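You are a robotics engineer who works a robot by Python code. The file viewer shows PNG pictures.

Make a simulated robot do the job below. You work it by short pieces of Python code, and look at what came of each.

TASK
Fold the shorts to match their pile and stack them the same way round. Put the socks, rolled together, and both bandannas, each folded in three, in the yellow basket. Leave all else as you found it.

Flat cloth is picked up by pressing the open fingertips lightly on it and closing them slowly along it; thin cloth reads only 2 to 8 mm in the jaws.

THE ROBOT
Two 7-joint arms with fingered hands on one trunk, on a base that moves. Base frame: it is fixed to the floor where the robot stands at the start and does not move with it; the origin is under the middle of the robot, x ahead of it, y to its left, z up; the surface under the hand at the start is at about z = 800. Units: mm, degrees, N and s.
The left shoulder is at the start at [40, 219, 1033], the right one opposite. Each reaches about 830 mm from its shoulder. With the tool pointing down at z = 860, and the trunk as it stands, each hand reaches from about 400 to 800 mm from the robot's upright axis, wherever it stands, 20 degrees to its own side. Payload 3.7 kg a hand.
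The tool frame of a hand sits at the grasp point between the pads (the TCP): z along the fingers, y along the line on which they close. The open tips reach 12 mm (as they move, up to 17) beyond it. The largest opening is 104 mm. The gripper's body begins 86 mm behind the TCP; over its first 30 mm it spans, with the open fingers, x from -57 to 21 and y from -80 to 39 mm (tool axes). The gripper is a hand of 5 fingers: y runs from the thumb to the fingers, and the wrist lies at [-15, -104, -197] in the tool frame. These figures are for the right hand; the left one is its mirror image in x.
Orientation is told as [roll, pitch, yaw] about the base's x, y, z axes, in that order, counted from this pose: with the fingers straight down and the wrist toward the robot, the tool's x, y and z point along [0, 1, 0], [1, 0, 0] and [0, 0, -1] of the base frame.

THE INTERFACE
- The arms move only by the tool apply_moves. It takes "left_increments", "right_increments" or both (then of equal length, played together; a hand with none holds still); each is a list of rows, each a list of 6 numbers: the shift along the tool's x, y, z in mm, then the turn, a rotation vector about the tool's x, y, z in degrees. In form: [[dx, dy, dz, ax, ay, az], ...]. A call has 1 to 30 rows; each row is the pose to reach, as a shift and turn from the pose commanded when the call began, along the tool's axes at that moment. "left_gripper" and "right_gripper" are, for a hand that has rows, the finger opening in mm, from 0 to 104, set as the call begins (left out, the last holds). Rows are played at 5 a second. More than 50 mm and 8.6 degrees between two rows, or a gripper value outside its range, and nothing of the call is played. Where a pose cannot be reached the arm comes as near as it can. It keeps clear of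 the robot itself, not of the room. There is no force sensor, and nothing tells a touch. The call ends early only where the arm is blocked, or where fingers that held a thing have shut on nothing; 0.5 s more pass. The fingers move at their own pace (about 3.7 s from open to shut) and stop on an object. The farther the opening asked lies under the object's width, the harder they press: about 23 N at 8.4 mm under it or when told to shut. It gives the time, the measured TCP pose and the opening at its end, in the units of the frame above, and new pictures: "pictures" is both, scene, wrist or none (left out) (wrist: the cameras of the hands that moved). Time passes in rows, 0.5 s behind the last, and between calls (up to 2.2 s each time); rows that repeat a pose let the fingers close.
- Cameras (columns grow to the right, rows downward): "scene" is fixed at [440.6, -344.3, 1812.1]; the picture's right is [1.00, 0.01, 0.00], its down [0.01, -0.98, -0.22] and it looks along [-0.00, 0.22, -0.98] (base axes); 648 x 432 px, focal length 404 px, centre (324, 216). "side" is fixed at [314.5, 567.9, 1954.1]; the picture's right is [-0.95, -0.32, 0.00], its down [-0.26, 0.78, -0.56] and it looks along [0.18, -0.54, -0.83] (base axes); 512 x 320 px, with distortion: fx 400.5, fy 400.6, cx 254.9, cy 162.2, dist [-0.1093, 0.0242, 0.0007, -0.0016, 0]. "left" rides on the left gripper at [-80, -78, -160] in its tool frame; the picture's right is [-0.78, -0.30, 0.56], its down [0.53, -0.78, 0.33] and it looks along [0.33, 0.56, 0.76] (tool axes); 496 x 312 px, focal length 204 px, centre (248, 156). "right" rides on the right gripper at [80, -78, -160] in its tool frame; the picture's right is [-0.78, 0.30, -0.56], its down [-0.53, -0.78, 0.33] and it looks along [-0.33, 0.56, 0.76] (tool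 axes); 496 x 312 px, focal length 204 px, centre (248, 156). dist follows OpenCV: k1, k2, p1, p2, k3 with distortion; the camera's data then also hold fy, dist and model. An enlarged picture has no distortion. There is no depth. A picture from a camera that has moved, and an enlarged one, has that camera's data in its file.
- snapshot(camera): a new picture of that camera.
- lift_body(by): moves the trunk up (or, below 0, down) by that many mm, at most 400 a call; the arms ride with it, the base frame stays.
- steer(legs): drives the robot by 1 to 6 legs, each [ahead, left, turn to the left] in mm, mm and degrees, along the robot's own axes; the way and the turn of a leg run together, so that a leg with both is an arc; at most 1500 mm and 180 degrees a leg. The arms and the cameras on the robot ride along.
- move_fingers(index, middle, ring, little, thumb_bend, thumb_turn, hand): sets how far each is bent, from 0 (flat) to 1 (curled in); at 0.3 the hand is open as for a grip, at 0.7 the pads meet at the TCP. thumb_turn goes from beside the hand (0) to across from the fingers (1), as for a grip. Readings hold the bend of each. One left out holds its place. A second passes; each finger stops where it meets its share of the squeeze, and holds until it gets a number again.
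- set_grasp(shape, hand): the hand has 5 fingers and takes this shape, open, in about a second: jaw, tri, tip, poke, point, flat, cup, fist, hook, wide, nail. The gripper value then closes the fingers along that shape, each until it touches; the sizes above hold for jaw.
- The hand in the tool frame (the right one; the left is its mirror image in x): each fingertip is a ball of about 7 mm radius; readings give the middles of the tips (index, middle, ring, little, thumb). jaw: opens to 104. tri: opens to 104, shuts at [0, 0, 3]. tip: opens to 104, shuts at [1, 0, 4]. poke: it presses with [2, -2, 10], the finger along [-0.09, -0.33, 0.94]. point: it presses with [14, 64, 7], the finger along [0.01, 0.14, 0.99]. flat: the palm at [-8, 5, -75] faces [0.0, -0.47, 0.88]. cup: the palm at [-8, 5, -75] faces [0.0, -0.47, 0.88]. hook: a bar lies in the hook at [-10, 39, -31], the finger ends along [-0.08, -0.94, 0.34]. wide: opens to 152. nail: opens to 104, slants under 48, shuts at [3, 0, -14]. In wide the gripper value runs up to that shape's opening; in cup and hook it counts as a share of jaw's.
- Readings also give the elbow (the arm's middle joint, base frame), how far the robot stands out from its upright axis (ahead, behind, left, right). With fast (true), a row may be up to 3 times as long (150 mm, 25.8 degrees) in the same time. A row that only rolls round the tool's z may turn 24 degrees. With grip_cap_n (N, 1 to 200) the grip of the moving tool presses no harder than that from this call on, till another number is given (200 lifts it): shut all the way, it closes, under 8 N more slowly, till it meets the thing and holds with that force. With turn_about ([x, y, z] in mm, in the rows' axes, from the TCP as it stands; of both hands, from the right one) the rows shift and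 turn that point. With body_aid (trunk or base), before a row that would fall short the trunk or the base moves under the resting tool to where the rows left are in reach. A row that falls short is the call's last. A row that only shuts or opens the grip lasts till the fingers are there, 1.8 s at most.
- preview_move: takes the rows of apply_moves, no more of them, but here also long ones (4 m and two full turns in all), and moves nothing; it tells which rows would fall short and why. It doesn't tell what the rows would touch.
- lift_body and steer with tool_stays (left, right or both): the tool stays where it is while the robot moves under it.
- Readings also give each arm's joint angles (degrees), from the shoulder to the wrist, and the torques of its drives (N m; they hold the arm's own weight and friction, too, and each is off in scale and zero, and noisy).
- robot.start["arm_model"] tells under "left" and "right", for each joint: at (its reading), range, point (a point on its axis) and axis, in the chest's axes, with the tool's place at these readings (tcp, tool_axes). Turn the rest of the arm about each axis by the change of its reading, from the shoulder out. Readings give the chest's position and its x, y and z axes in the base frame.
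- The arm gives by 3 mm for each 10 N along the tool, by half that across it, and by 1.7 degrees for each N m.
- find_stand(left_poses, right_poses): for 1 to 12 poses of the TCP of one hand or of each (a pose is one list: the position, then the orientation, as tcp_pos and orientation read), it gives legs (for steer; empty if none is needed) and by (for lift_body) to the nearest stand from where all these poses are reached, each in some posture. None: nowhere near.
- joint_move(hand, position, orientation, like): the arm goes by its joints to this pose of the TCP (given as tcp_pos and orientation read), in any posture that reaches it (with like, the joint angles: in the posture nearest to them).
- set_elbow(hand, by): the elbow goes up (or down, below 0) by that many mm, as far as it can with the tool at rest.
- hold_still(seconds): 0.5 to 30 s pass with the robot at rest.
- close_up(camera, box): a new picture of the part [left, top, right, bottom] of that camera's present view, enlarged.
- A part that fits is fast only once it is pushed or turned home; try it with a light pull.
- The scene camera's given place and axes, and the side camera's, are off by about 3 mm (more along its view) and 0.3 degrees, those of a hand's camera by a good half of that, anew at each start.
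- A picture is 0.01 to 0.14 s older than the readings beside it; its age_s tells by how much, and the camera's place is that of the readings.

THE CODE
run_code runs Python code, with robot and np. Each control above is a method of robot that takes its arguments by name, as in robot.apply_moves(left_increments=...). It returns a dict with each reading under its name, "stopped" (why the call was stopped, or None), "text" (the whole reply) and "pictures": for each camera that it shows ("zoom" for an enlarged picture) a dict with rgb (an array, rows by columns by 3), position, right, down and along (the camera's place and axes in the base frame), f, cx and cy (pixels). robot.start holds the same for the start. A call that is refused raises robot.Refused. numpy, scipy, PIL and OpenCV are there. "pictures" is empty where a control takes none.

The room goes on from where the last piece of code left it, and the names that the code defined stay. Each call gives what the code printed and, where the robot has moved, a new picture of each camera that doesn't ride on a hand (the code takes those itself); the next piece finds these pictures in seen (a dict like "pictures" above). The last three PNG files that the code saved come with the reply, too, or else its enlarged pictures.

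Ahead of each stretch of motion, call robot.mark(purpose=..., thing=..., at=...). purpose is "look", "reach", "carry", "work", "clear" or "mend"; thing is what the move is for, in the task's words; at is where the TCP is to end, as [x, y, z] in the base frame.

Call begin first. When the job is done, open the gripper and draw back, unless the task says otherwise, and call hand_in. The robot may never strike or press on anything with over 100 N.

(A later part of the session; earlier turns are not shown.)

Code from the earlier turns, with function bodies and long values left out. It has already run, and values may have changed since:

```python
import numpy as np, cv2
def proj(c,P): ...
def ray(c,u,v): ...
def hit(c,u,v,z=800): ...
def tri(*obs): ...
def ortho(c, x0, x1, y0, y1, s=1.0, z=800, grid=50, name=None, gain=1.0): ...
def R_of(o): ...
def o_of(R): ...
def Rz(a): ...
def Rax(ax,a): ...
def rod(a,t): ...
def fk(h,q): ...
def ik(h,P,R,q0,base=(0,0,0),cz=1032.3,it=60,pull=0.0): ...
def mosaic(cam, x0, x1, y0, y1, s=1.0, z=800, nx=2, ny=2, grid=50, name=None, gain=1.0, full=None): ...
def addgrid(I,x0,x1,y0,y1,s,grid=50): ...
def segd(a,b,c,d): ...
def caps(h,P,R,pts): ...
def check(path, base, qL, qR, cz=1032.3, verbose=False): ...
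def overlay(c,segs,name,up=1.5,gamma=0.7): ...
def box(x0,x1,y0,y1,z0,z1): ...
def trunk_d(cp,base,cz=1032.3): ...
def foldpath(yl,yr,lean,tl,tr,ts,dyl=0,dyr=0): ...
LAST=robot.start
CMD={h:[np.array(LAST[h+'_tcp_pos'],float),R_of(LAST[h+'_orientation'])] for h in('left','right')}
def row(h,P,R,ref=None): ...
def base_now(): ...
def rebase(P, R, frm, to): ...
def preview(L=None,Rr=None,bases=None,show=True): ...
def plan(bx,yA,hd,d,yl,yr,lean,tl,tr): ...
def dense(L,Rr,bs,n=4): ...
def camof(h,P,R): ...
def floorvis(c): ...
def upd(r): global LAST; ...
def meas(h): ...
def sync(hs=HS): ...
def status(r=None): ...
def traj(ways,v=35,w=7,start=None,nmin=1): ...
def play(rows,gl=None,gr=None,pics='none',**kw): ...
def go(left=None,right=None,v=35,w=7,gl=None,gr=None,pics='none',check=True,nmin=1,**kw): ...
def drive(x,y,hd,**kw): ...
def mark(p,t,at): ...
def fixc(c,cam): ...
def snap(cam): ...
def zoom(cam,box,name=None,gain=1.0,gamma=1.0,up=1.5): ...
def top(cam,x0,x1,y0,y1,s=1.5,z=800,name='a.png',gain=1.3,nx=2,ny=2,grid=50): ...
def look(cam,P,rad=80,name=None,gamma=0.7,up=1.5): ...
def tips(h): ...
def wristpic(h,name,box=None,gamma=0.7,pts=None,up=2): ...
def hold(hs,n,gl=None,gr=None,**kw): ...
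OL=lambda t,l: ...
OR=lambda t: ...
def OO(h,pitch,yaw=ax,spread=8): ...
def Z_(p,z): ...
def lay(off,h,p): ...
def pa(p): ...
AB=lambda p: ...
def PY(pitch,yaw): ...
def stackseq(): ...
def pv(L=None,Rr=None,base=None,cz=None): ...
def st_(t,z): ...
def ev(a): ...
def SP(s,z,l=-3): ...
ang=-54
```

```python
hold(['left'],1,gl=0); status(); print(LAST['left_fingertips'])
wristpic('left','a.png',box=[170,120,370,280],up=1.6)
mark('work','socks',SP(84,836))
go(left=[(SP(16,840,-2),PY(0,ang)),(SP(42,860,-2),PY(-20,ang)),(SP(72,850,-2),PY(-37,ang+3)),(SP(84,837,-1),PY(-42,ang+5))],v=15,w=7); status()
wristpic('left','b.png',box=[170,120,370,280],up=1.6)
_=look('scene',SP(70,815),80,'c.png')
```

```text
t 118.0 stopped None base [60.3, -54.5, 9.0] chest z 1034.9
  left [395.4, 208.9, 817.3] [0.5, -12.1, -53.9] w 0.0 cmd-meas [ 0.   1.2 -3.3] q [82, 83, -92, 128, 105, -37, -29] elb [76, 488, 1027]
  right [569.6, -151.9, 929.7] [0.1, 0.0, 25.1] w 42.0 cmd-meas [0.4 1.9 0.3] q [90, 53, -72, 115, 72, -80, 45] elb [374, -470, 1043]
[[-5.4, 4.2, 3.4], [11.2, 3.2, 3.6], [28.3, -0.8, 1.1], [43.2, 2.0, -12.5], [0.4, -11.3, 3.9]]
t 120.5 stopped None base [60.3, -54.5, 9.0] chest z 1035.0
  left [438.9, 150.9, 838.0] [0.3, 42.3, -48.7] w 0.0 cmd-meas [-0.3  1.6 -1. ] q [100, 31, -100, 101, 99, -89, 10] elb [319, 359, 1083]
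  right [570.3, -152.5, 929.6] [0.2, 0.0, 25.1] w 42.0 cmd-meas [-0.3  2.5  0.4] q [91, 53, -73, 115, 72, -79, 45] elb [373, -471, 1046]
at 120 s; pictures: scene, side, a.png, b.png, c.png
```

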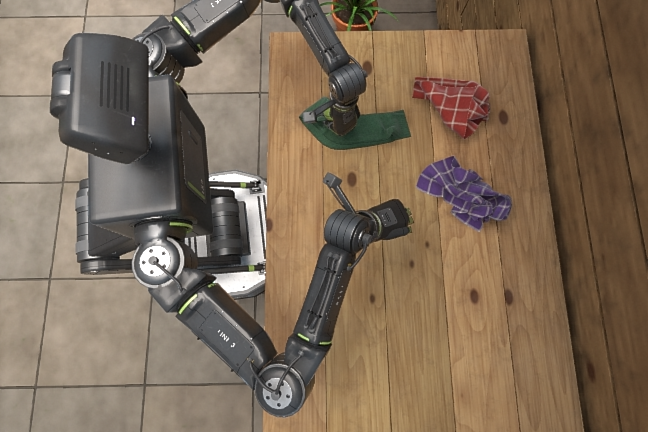

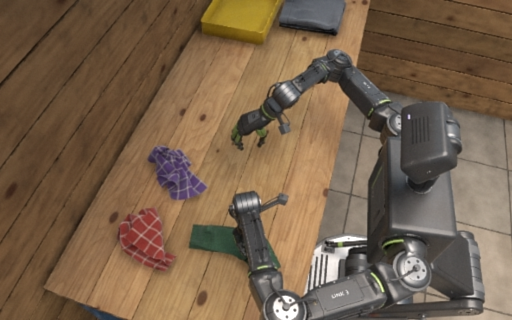

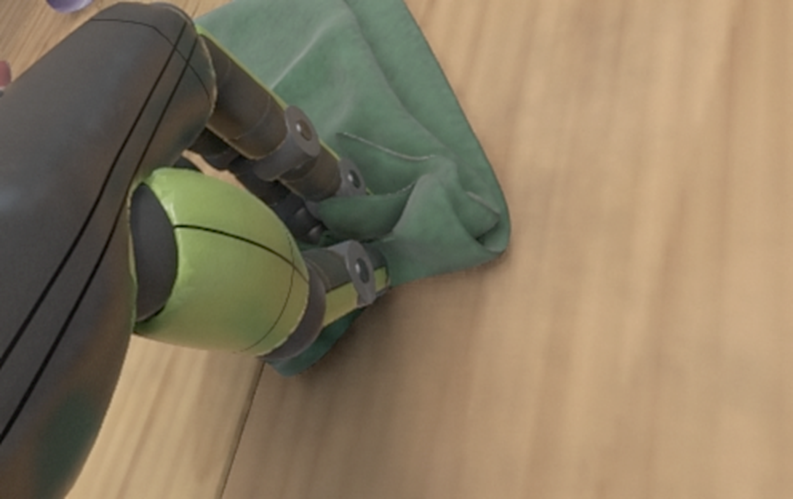

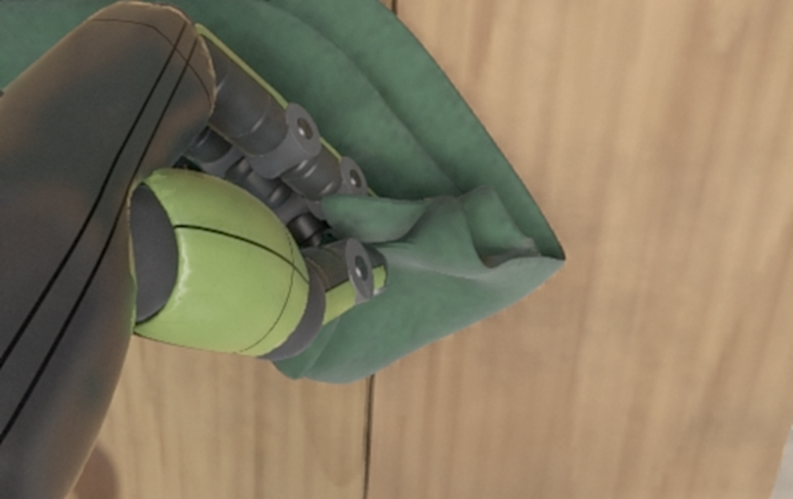

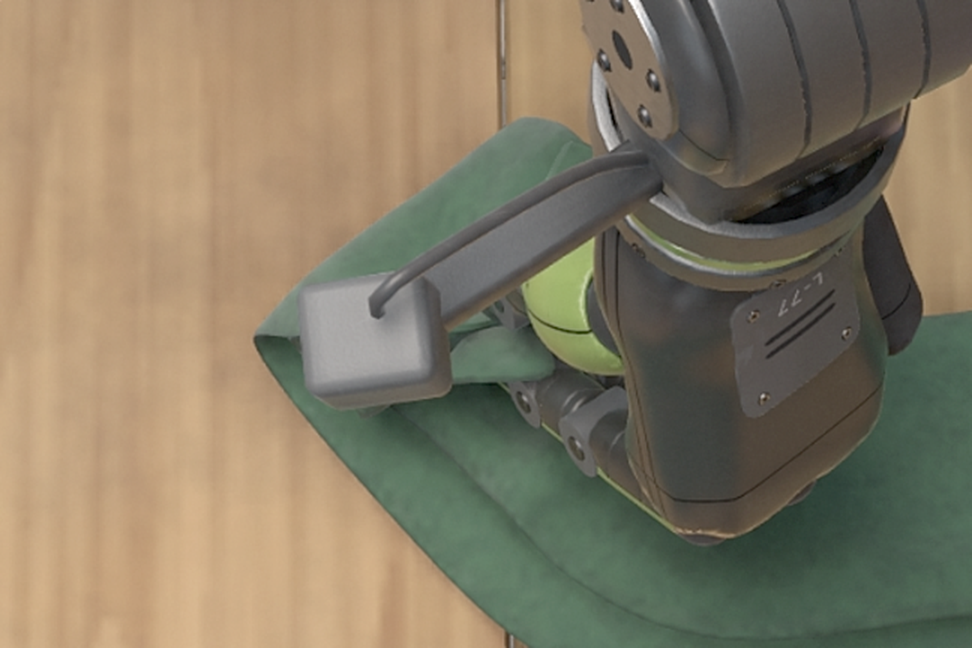

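```python
a2=ang+5
go(left=[(SP(90,836,-1),PY(-38,a2)),(SP(101,833,0),PY(-24,a2)),(SP(116,826,1),PY(-8,a2)),(SP(118,850,1),PY(-5,a2)),(SP(70,885,0),PY(12,a2+8))],v=[3,5,7,15,30],w=[3,7,8,8,8],gl=40); status()
wristpic('left','a.png',box=[170,120,370,280],up=1.6)
_=top('scene',330,720,20,300,2.4,z=810,name='b.png')
_=look('side',SP(70,815),80,'c.png')
```

```text
t 123.3 stopped None base [60.3, -54.5, 9.0] chest z 1036.4
  left [431.2, 162.9, 885.4] [0.2, -12.2, -41.0] w 38.6 cmd-meas [-0.1  1.5 -0.4] q [91, 73, -86, 133, 82, -45, 14] elb [131, 482, 1040]
  right [570.6, -152.2, 929.3] [0.2, 0.0, 25.1] w 42.0 cmd-meas [-0.6  2.2  0.7] q [91, 53, -74, 115, 72, -79, 45] elb [373, -471, 1047]
at 123 s; pictures: scene, side, a.png, b.png, c.png
```

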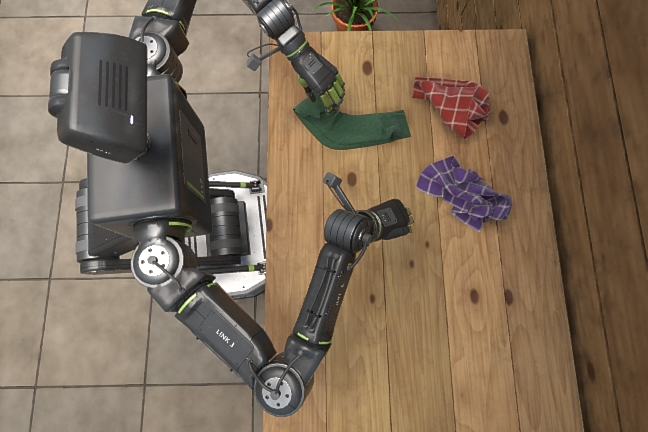

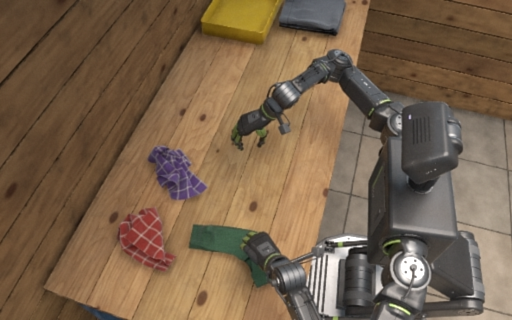

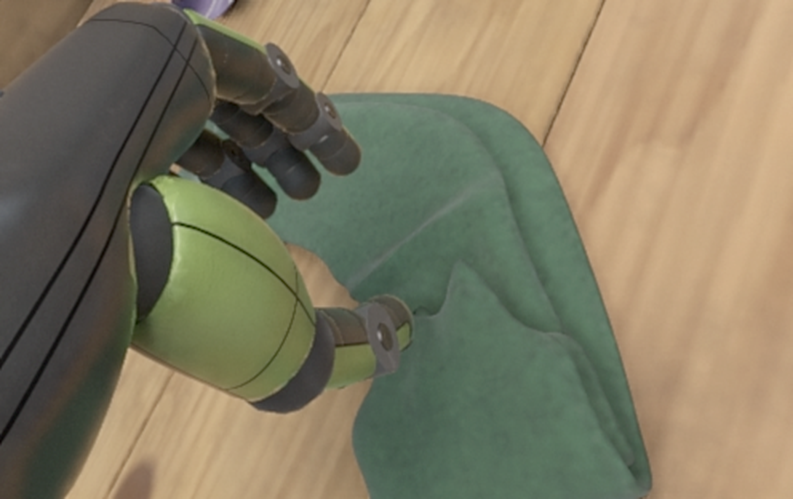

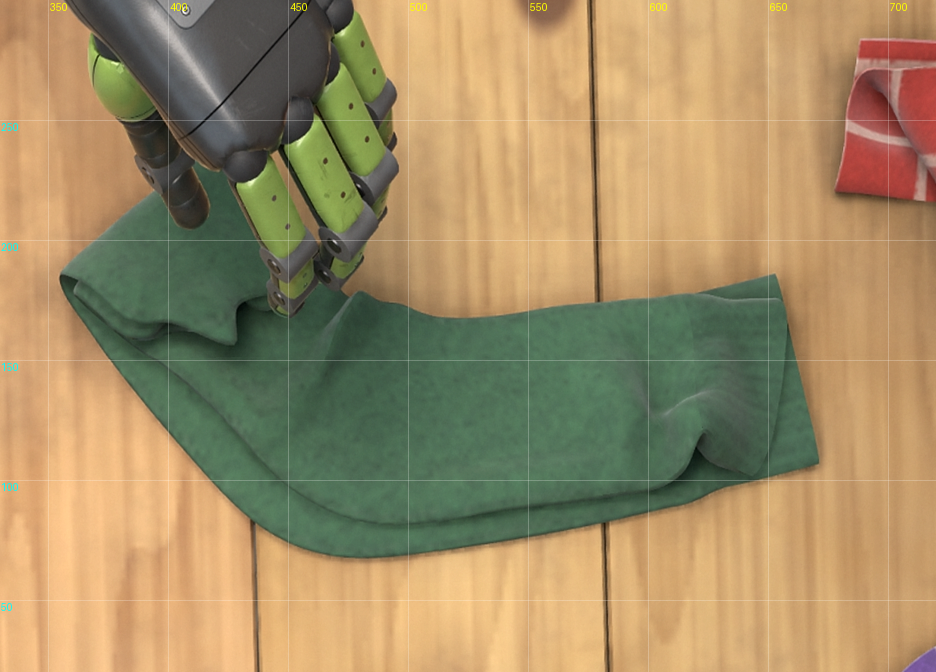

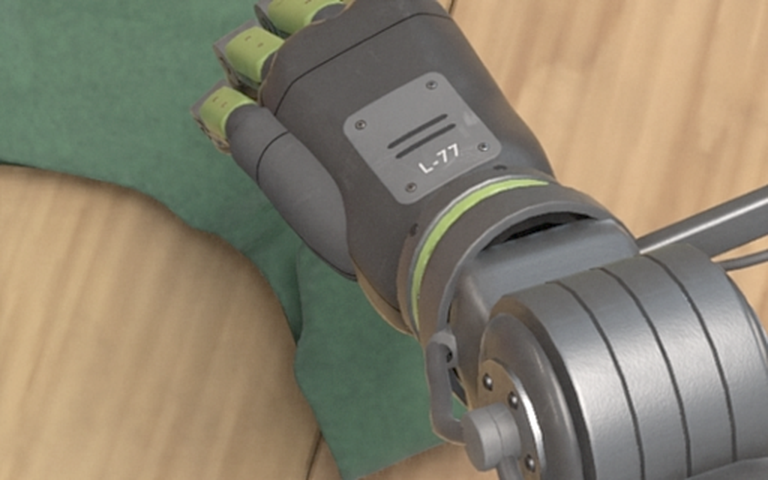

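```python
cs=look('side',SP(70,815),80); cl=snap('left')
print('side corner',hit(cs,345/1.5,478/1.5,806).round(0),hit(cs,455/1.5,440/1.5,806).round(0))
_=top('left',330,560,60,280,3.5,z=810,name='a.png',nx=2,ny=2)
```

```text
side corner [416. 242. 806.] [385. 218. 806.]
at 123 s; pictures: a.png
```

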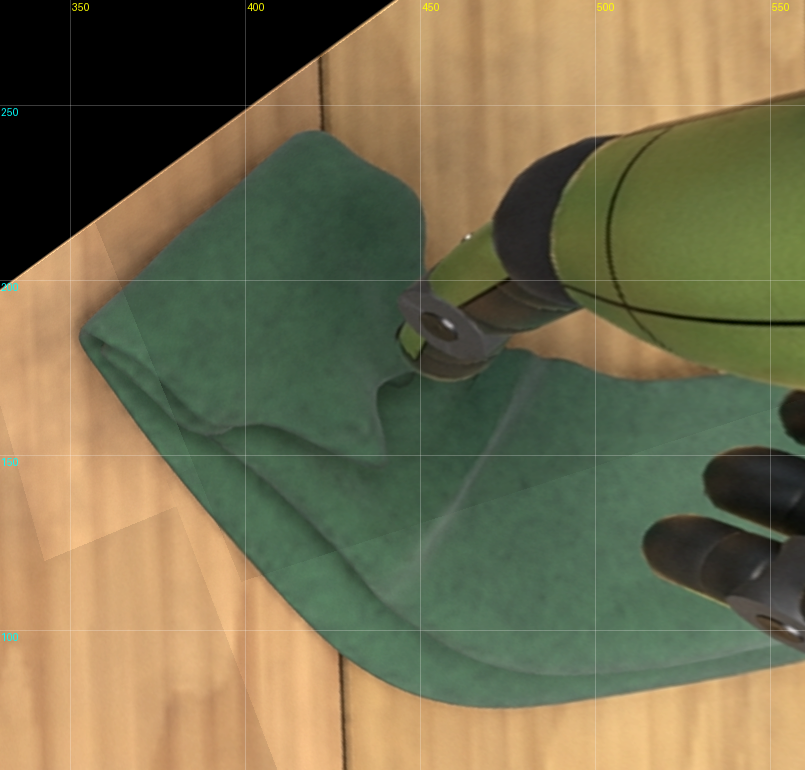

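```python
Os=np.array([385.5,214.5,0.]); ang=-49; e=ev(ang); lat=ev(ang+90)
mark('mend','socks',SP(9,816))
go(left=[(SP(6,842,-1),PY(16,ang)),(SP(8,813.5,-1),PY(16,ang))],gl=19,v=[25,10]); status()
print(tips('left').round(0))
wristpic('left','a.png',box=[170,120,370,280],up=1.6)
hold(['left'],1,gl=0); status(); print(LAST['left_fingertips'])
wristpic('left','b.png',box=[170,120,370,280],up=1.6)
_=look('scene',SP(20,815),60,'c.png')
```

```text
t 125.2 stopped None base [60.3, -54.5, 9.0] chest z 1036.5
  left [389.4, 206.9, 816.4] [0.0, -16.0, -49.0] w 19.9 cmd-meas [ 0.6  0.9 -2.9] q [79, 87, -92, 131, 101, -30, -26] elb [56, 488, 1029]
  right [569.9, -151.9, 929.9] [0.1, 0.0, 25.1] w 42.0 cmd-meas [0.1 1.9 0.1] q [91, 53, -74, 115, 72, -79, 45] elb [373, -471, 1047]
[[396. 190. 817.]
 [409. 201. 818.]
 [421. 213. 821.]
 [432. 223. 834.]
 [379. 218. 809.]]
t 127.1 stopped None base [60.3, -54.5, 9.0] chest z 1036.4
  left [390.3, 206.6, 816.6] [0.2, -16.2, -49.1] w 0.0 cmd-meas [-0.3  1.2 -3.1] q [79, 87, -92, 131, 101, -30, -26] elb [56, 488, 1029]
  right [570.1, -152.1, 929.7] [0.1, 0.0, 25.1] w 42.0 cmd-meas [-0.1  2.1  0.3] q [91, 53, -74, 115, 72, -79, 45] elb [373, -471, 1047]
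[[-7.0, 5.6, 5.5], [9.9, 6.0, 4.6], [27.6, 0.0, 1.0], [42.4, 2.4, -12.3], [-1.1, -4.7, 2.9]]
at 127 s; pictures: scene, side, a.png, b.png, c.png
```

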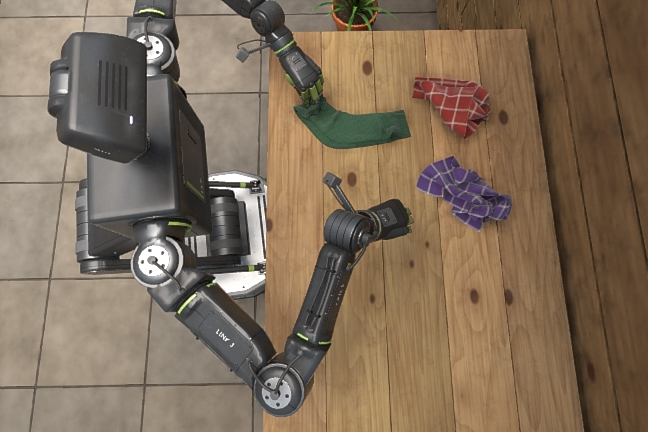

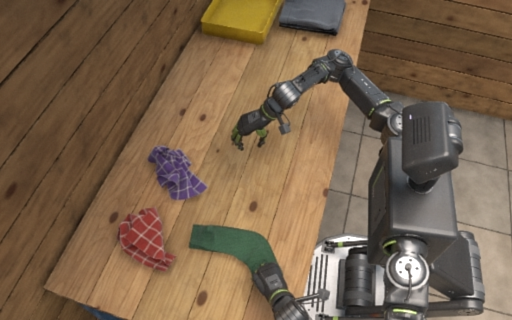

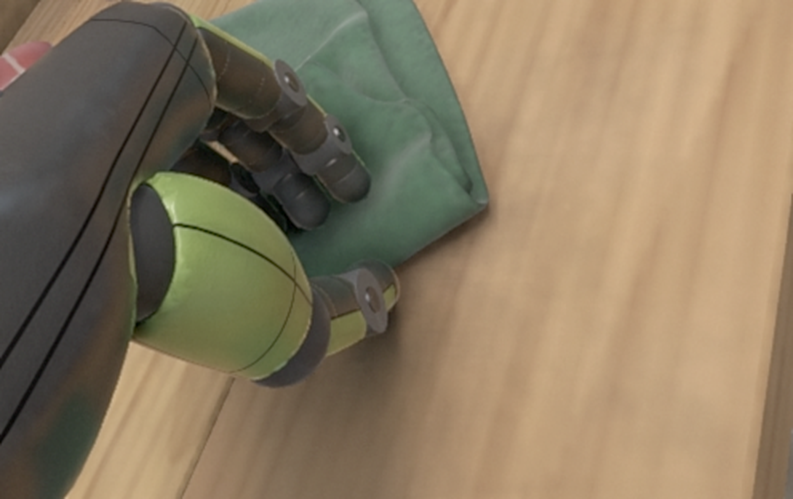

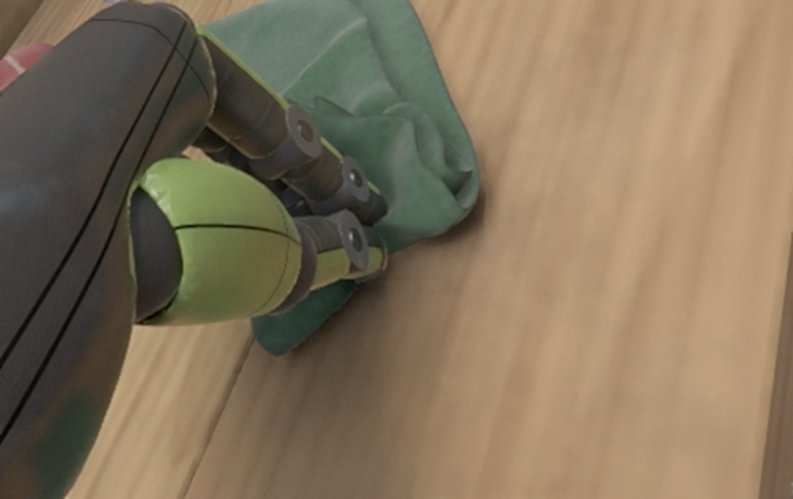

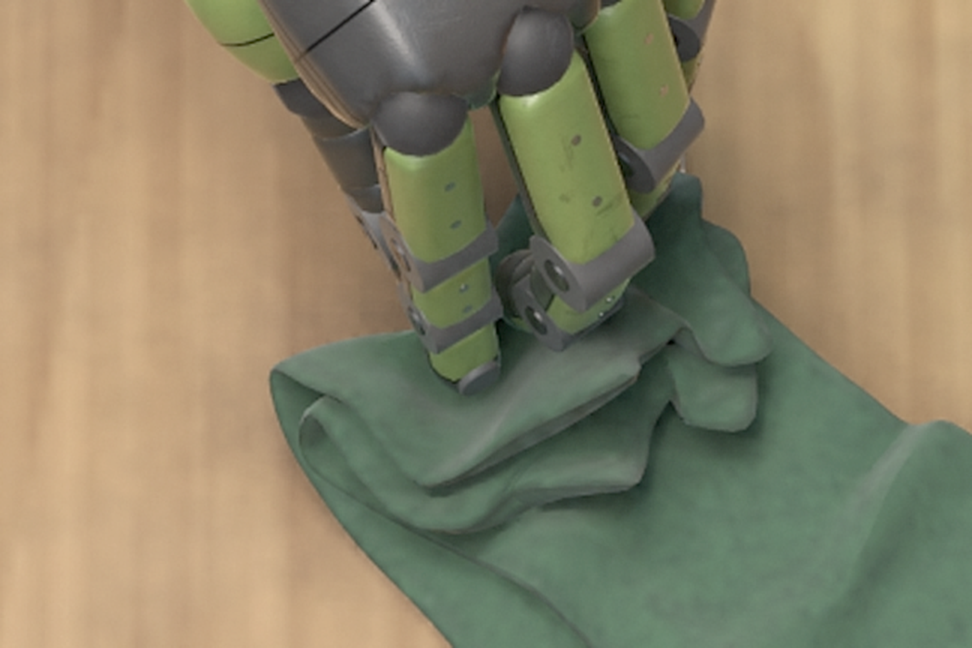

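```python
mark('work','socks',SP(105,831))
go(left=[(SP(14,845,-1),PY(0,ang)),(SP(42,868,-1),PY(-25,ang+3))],v=15,w=7); status(); print(LAST['left_fingertips'])
wristpic('left','a.png',box=[170,120,370,280],up=1.6)
_=look('scene',SP(45,835),70,'b.png')
_=look('side',SP(45,835),70,'c.png')
```

```text
t 129.1 stopped None base [60.3, -54.5, 9.0] chest z 1036.3
  left [412.6, 180.2, 868.7] [0.3, 24.8, -45.9] w 0.0 cmd-meas [-0.3  1.9 -0.7] q [100, 51, -91, 118, 96, -81, 12] elb [240, 435, 1074]
  right [570.4, -152.3, 929.5] [0.1, 0.0, 25.1] w 42.0 cmd-meas [-0.4  2.3  0.5] q [91, 53, -73, 115, 72, -79, 45] elb [373, -471, 1047]
[[-7.2, 6.0, 5.6], [10.8, 2.8, 2.4], [28.3, 0.0, 0.2], [42.4, 2.4, -12.3], [2.3, 0.6, 3.4]]
at 129 s; pictures: scene, side, a.png, b.png, c.png
```

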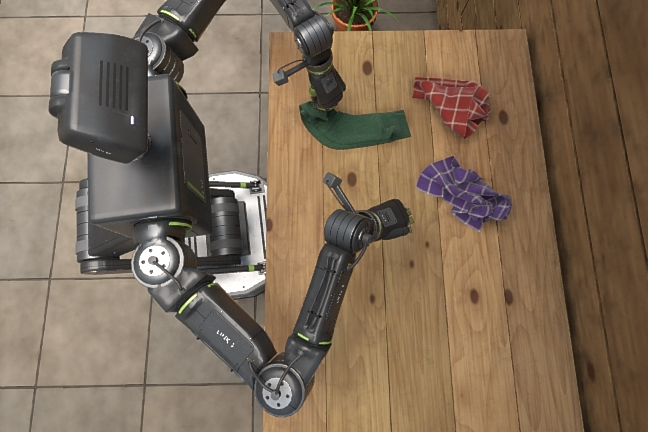

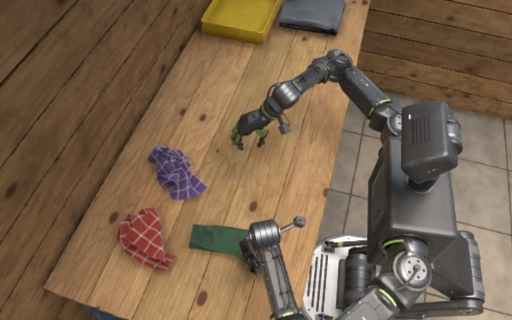

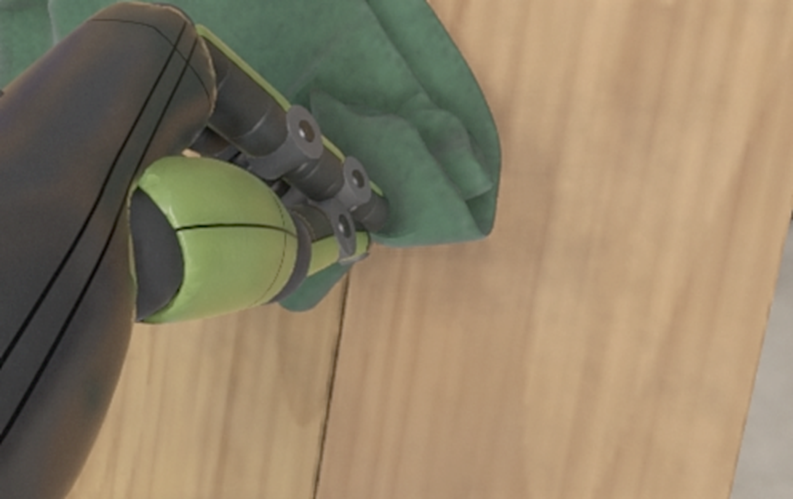

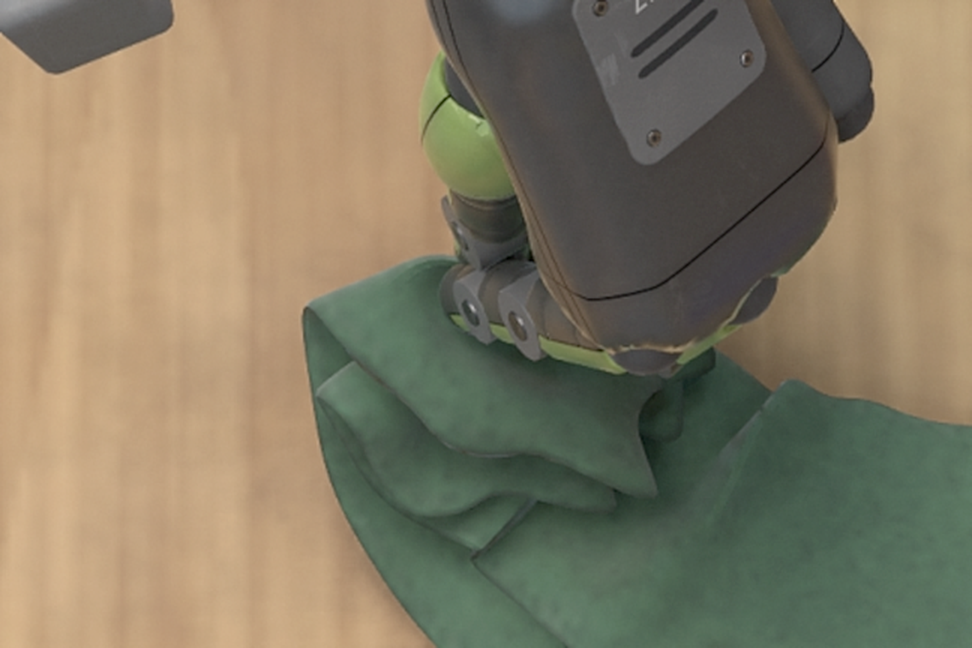

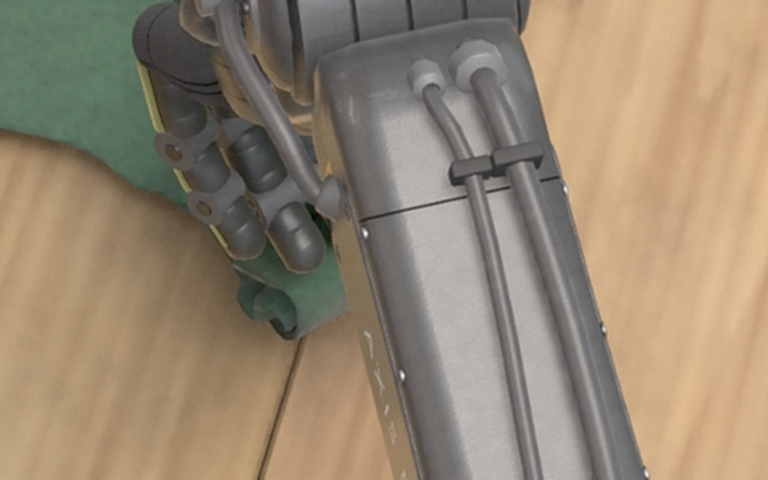

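```python
cl=zoom('left',[170,120,370,280]); cs=look('scene',SP(45,835),70)
def sz(P): P=np.array(P); return [round(float((P-Os)@e)),round(float((P-Os)@lat)),round(float(P[2]))]
for nm,a,b in [('outer horn',(313,95),(655,495)),('outer fold corner',(490,237),(305,305)),('inner fold corner',(490,193),(320,395)),('inner horn',(385,113),(613,505))]:
    P,er=tri((cl,a[0]/1.6,a[1]/1.6),(cs,b[0]/1.5,b[1]/1.5)); print(nm,sz(P),np.round(er,1))
print([sz(t) for t in tips('left')])
wristpic('left','a.png',box=[215,130,315,215],up=2)
```

```text
outer horn [94, 3, 822] [0.1 0.1]
outer fold corner [21, -35, 846] [1.6 1.6]
inner fold corner [32, -39, 829] [0.3 0.3]
inner horn [79, -3, 790] [7. 7.]
[[47, -9, 861], [45, 9, 865], [42, 26, 869], [49, 41, 879], [43, 0, 865]]
at 129 s; pictures: a.png
```

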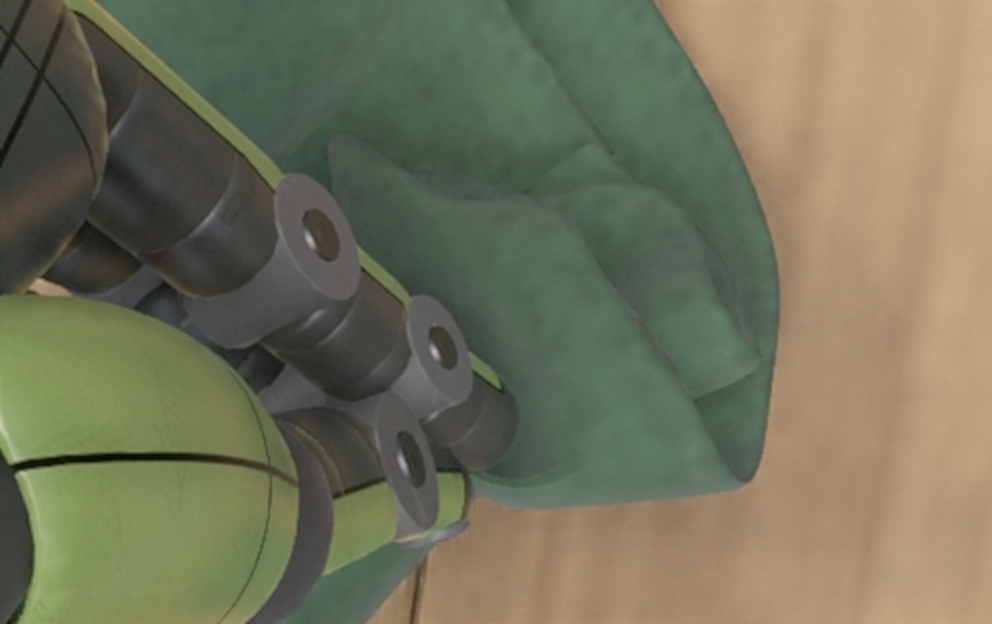

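```python
go(left=[(SP(62,874,0),PY(-50,ang+8))],v=12,w=7); status()
cl=wristpic('left','a.png',box=[215,130,315,215],up=2)
cs=look('scene',SP(75,835),60,'b.png')
_=look('side',SP(75,835),60,'c.png')
```

```text
t 130.5 stopped None base [60.3, -54.5, 9.0] chest z 1036.0
  left [426.3, 165.2, 874.6] [0.7, 49.9, -40.4] w 0.0 cmd-meas [-0.1  2.5 -0.6] q [102, 30, -98, 97, 104, -99, 16] elb [319, 355, 1095]
  right [571.0, -153.0, 929.2] [0.2, 0.0, 25.1] w 42.0 cmd-meas [-1.   3.   0.8] q [91, 53, -73, 115, 72, -79, 45] elb [373, -472, 1047]
at 130 s; pictures: scene, side, a.png, b.png, c.png
```

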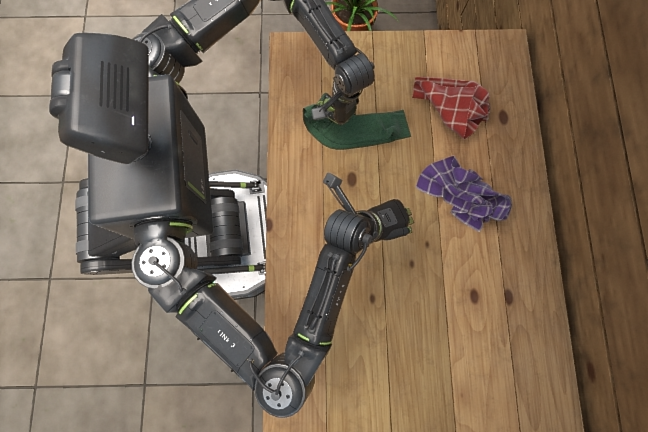

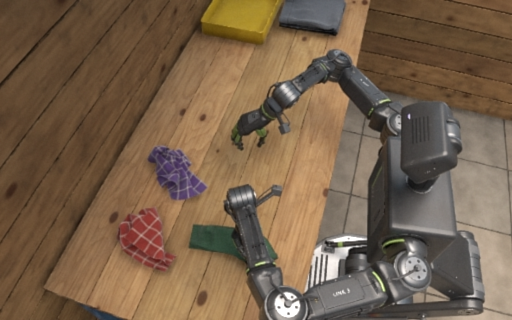

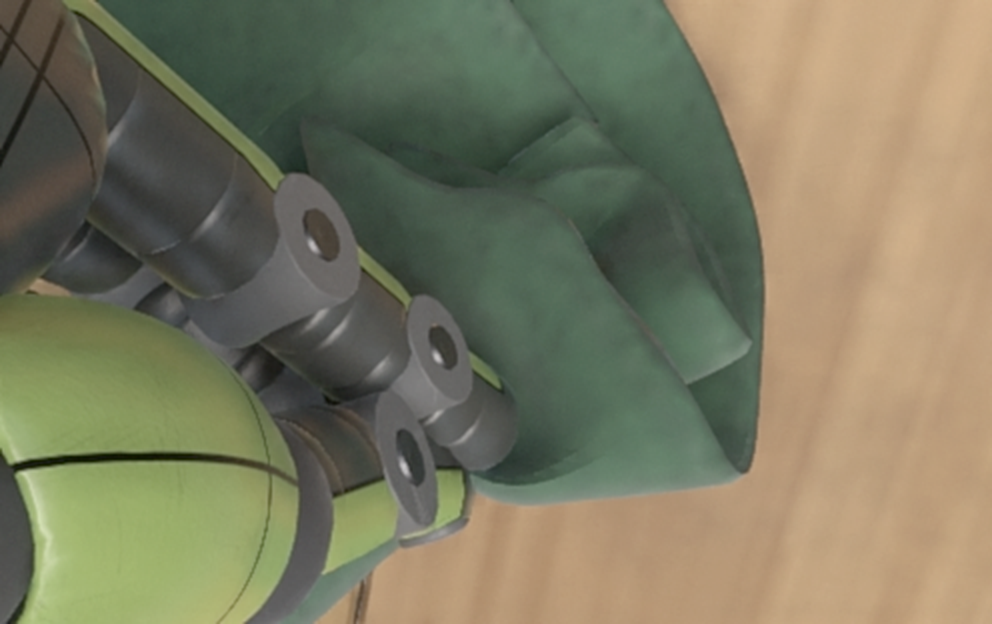

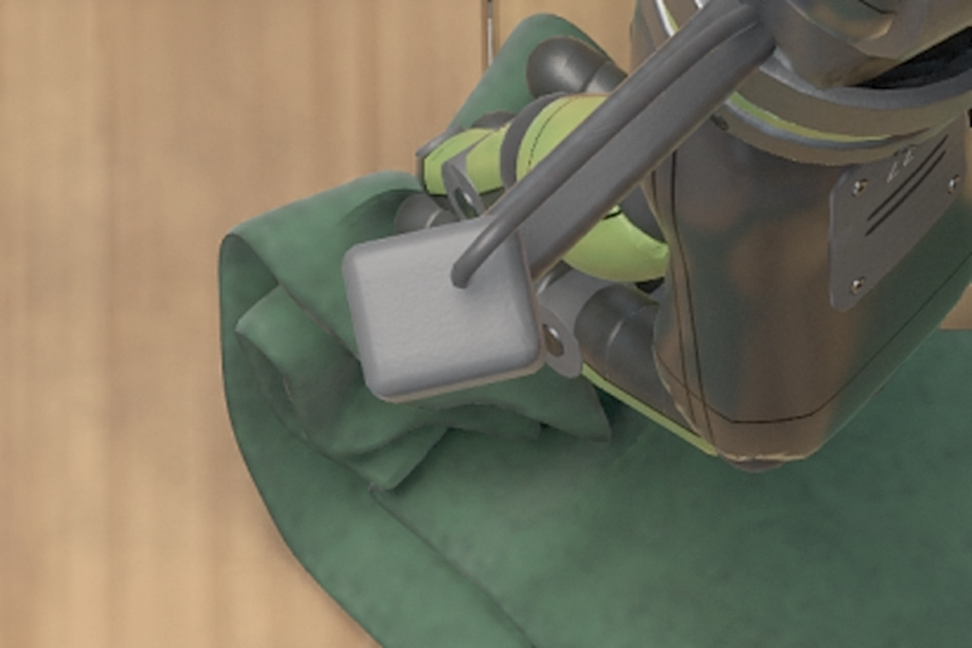

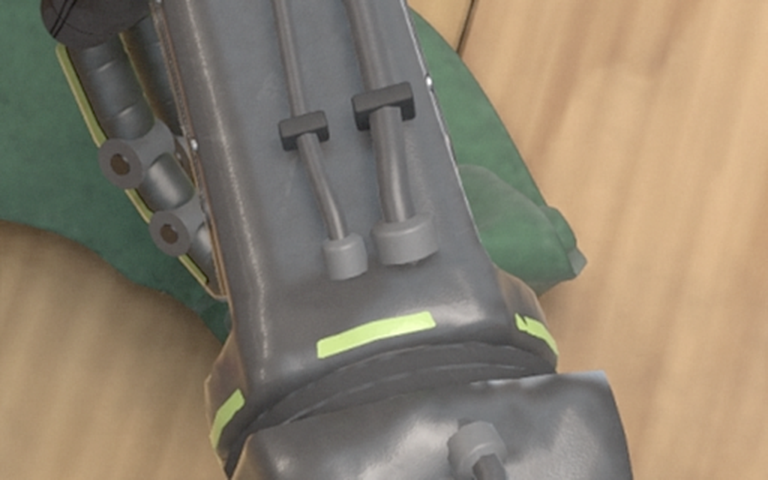

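```python
for nm,a,b in [('outer horn',(305,122),(608,437)),('outer fold corner',(745,470),(225,240)),('inner fold corner',(750,345),(238,328)),('inner crease',(575,118),(388,488))]:
    P,er=tri((cl,a[0]/2,a[1]/2),(cs,b[0]/1.5,b[1]/1.5)); print(nm,sz(P),np.round(er,1))
print([sz(t) for t in tips('left')])
```

```text
outer horn [92, 13, 794] [0.1 0.1]
outer fold corner [51, -42, 882] [0.4 0.4]
inner fold corner [61, -49, 872] [0.7 0.7]
inner crease [78, -31, 810] [1.5 1.5]
[[65, -9, 866], [62, 9, 871], [60, 26, 875], [69, 42, 881], [63, 1, 872]]
at 130 s; pictures: none, as the robot has not moved
```

```python
go(left=[(SP(84,867,2),PY(-51,-38)),(SP(108,859,6),PY(-51,-33)),(SP(127,846,11),PY(-49,-28)),(SP(137,834,14),PY(-45,-25))],v=12,w=7); status()
cl=wristpic('left','a.png',box=[205,130,325,230],up=2)
cs=look('scene',SP(110,825),70,'b.png')
_=look('side',SP(110,825),70,'c.png')
```

```text
t 132.5 stopped None base [60.3, -54.5, 9.0] chest z 1036.0
  left [486.6, 118.1, 834.0] [0.1, 45.0, -24.8] w 0.0 cmd-meas [-0.7  2.2  0. ] q [97, 22, -98, 82, 100, -93, 25] elb [348, 316, 1070]
  right [571.1, -153.2, 929.1] [0.2, 0.0, 25.1] w 42.0 cmd-meas [-1.1  3.2  0.9] q [91, 53, -73, 115, 72, -79, 45] elb [373, -472, 1047]
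at 133 s; pictures: scene, side, a.png, b.png, c.png
```

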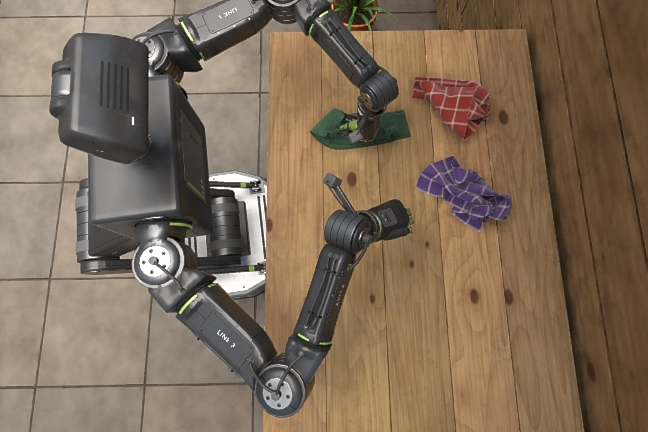

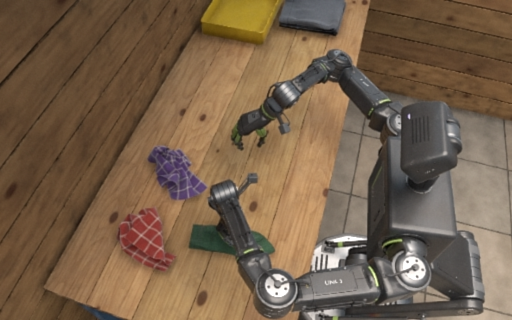

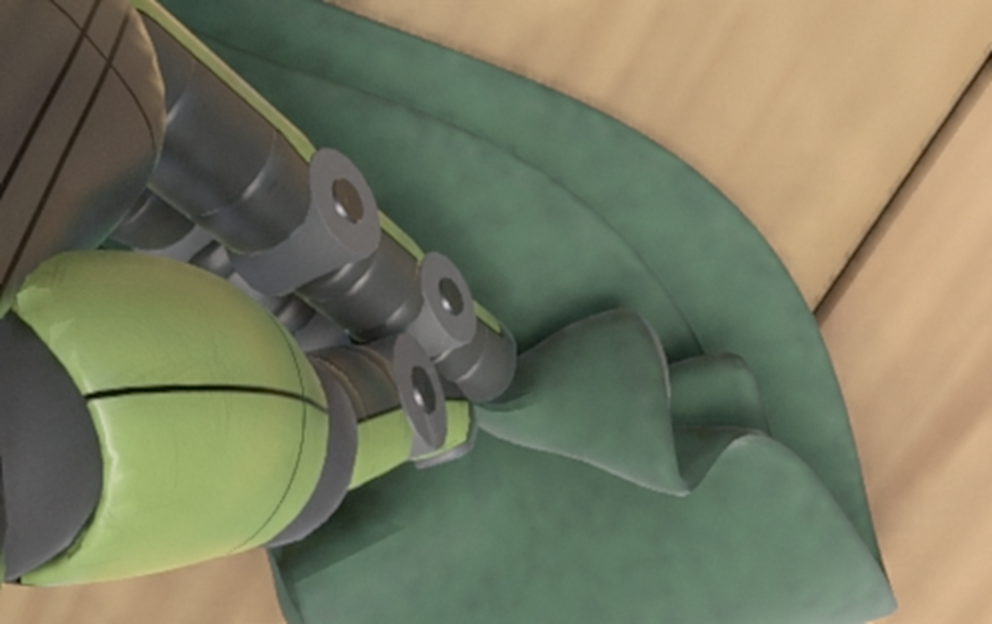

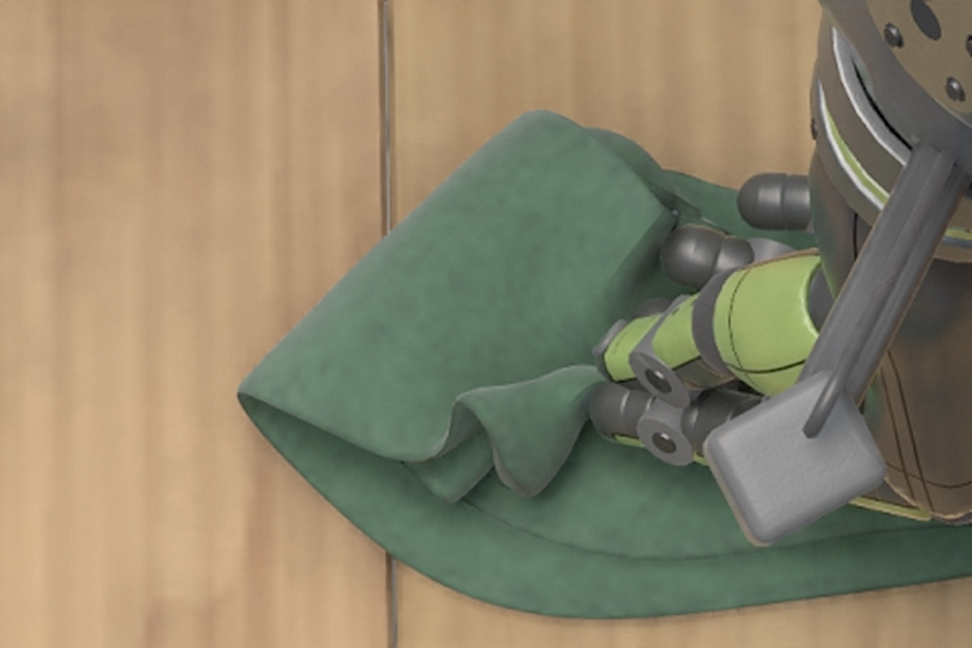

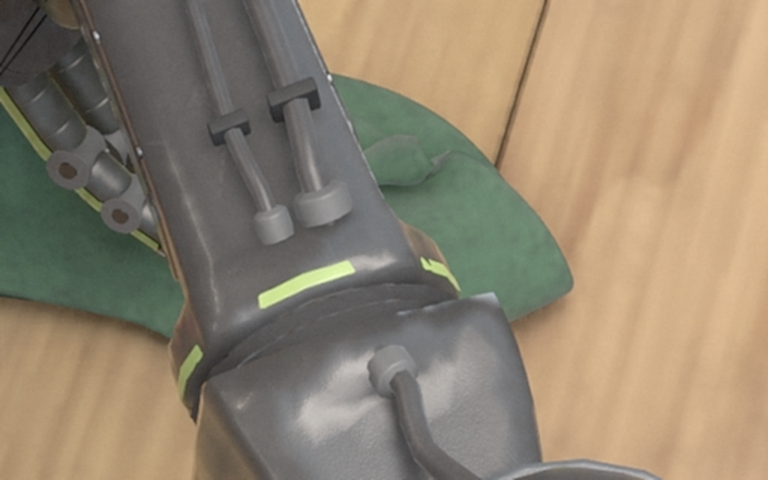

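```python
Pn=CMD['left'][0].copy(); e2=ev(-25)
go(left=[(Pn+4*e2+[0,0,1],PY(-41,-25)),(Pn+14*e2+[0,0,1],PY(-28,-25)),(Pn+20*e2+[0,0,22],PY(-15,-27)),(np.array([440,150,885.]),PY(12,-38))],v=[2,5,14,28],w=[2,6,8,8],gl=34); status()
cl=wristpic('left','a.png',box=[190,130,370,300],up=1.8)
_=top('scene',360,700,30,260,2.8,z=812,name='b.png')
_=look('side',[470,130,815],70,'c.png')
```

```text
t 135.5 stopped None base [60.3, -54.5, 9.0] chest z 1035.4
  left [440.3, 148.4, 885.8] [0.1, -12.2, -38.1] w 34.4 cmd-meas [-0.3  1.6 -0.8] q [93, 69, -88, 133, 76, -46, 24] elb [152, 477, 1044]
  right [570.9, -152.2, 929.0] [0.2, 0.0, 25.1] w 42.0 cmd-meas [-0.9  2.2  1. ] q [91, 53, -73, 115, 72, -79, 45] elb [373, -471, 1046]
at 135 s; pictures: scene, side, a.png, b.png, c.png
```

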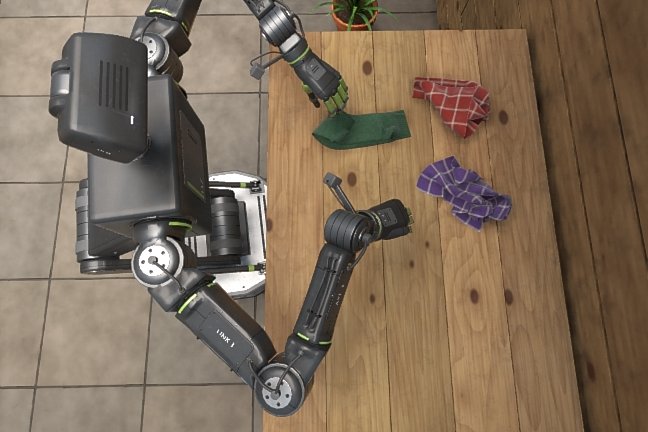

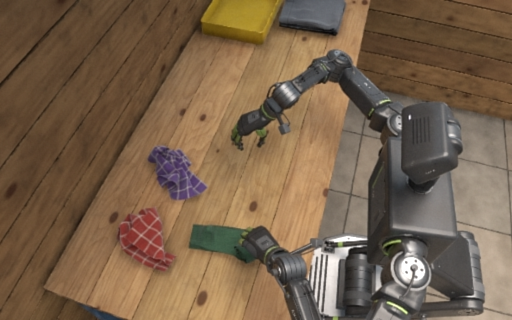

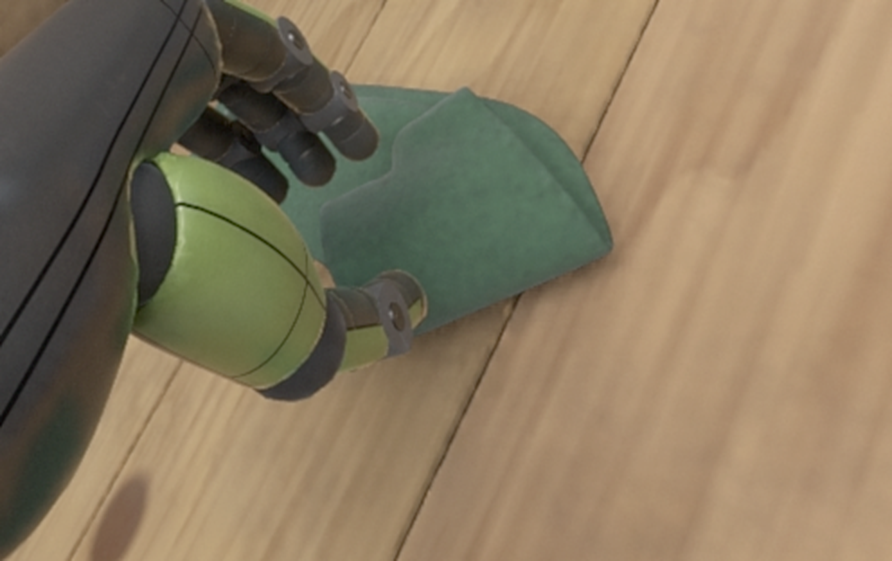

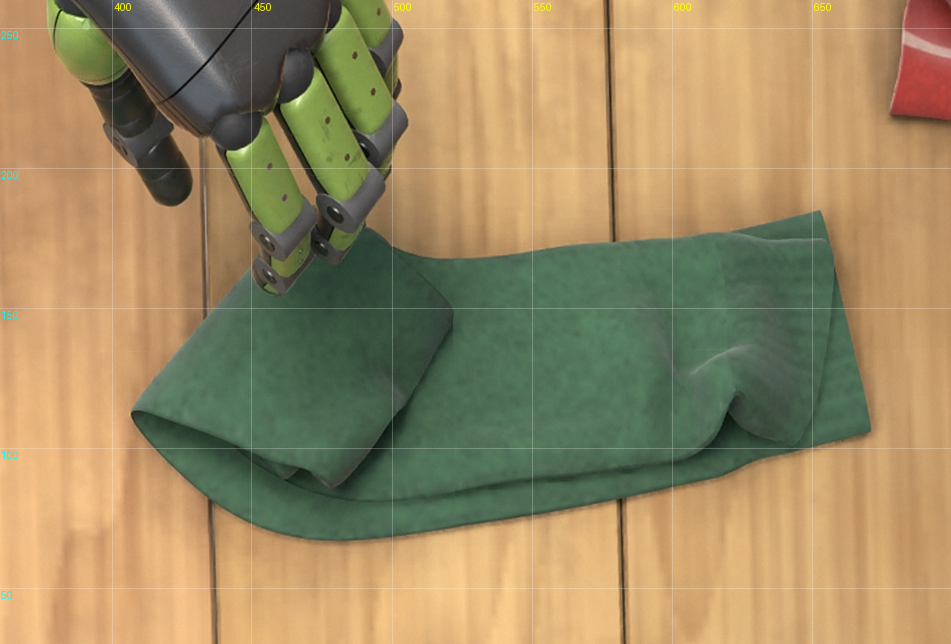

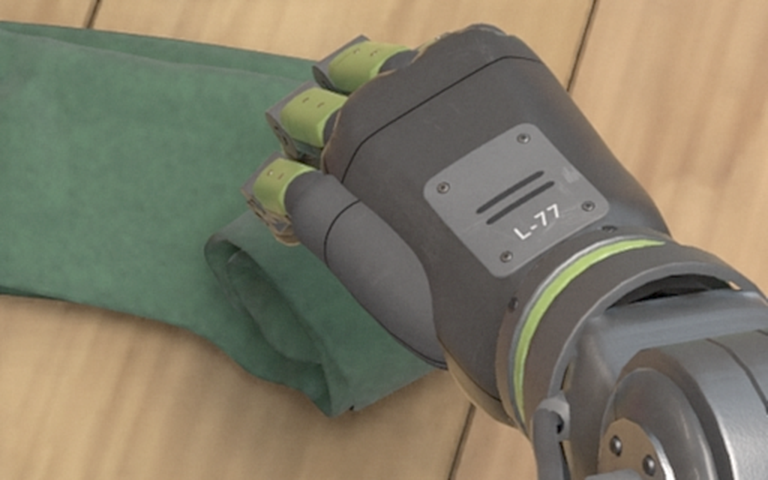

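```python
Os=np.array([441,148,0.]); ang=-42; e=ev(ang); lat=ev(ang+90)
mark('reach','socks',SP(11,818))
go(left=[(SP(7,846,-3),PY(20,ang)),(SP(11,816,-3),PY(20,ang))],gl=28,v=[22,10]); status()
print([sz(t) for t in tips('left')])
wristpic('left','a.png',box=[170,120,370,280],up=1.6)
hold(['left'],1,gl=0); status(); print(LAST['left_fingertips'])
wristpic('left','b.png',box=[170,120,370,280],up=1.6)
_=look('scene',SP(30,815),60,'c.png')
```

```text
t 137.1 stopped None base [60.3, -54.5, 9.0] chest z 1035.5
  left [447.5, 137.4, 819.5] [0.3, -20.0, -42.1] w 29.8 cmd-meas [-0.3  1.  -3.5] q [81, 70, -95, 131, 57, -27, 25] elb [144, 479, 1015]
  right [570.1, -152.3, 929.5] [0.1, 0.0, 25.1] w 42.0 cmd-meas [-0.1  2.3  0.5] q [91, 53, -73, 115, 72, -79, 45] elb [373, -471, 1046]
[[33, -10, 823], [33, 7, 823], [31, 24, 827], [30, 40, 839], [-6, -4, 811]]
t 138.0 stopped None base [60.3, -54.5, 9.0] chest z 1035.5
  left [448.2, 137.4, 817.7] [0.2, -20.1, -42.1] w 17.0 cmd-meas [-1.   1.  -1.7] q [81, 70, -95, 131, 57, -27, 25] elb [145, 478, 1014]
  right [570.5, -152.4, 929.3] [0.2, 0.0, 25.1] w 42.0 cmd-meas [-0.5  2.4  0.7] q [91, 53, -73, 115, 72, -79, 45] elb [373, -471, 1046]
[[-5.8, 14.0, 3.1], [10.3, 15.4, 3.4], [27.5, 13.1, -0.2], [42.3, 14.4, -13.1], [-0.9, -3.3, -2.0]]
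at 138 s; pictures: scene, side, a.png, b.png, c.png
```

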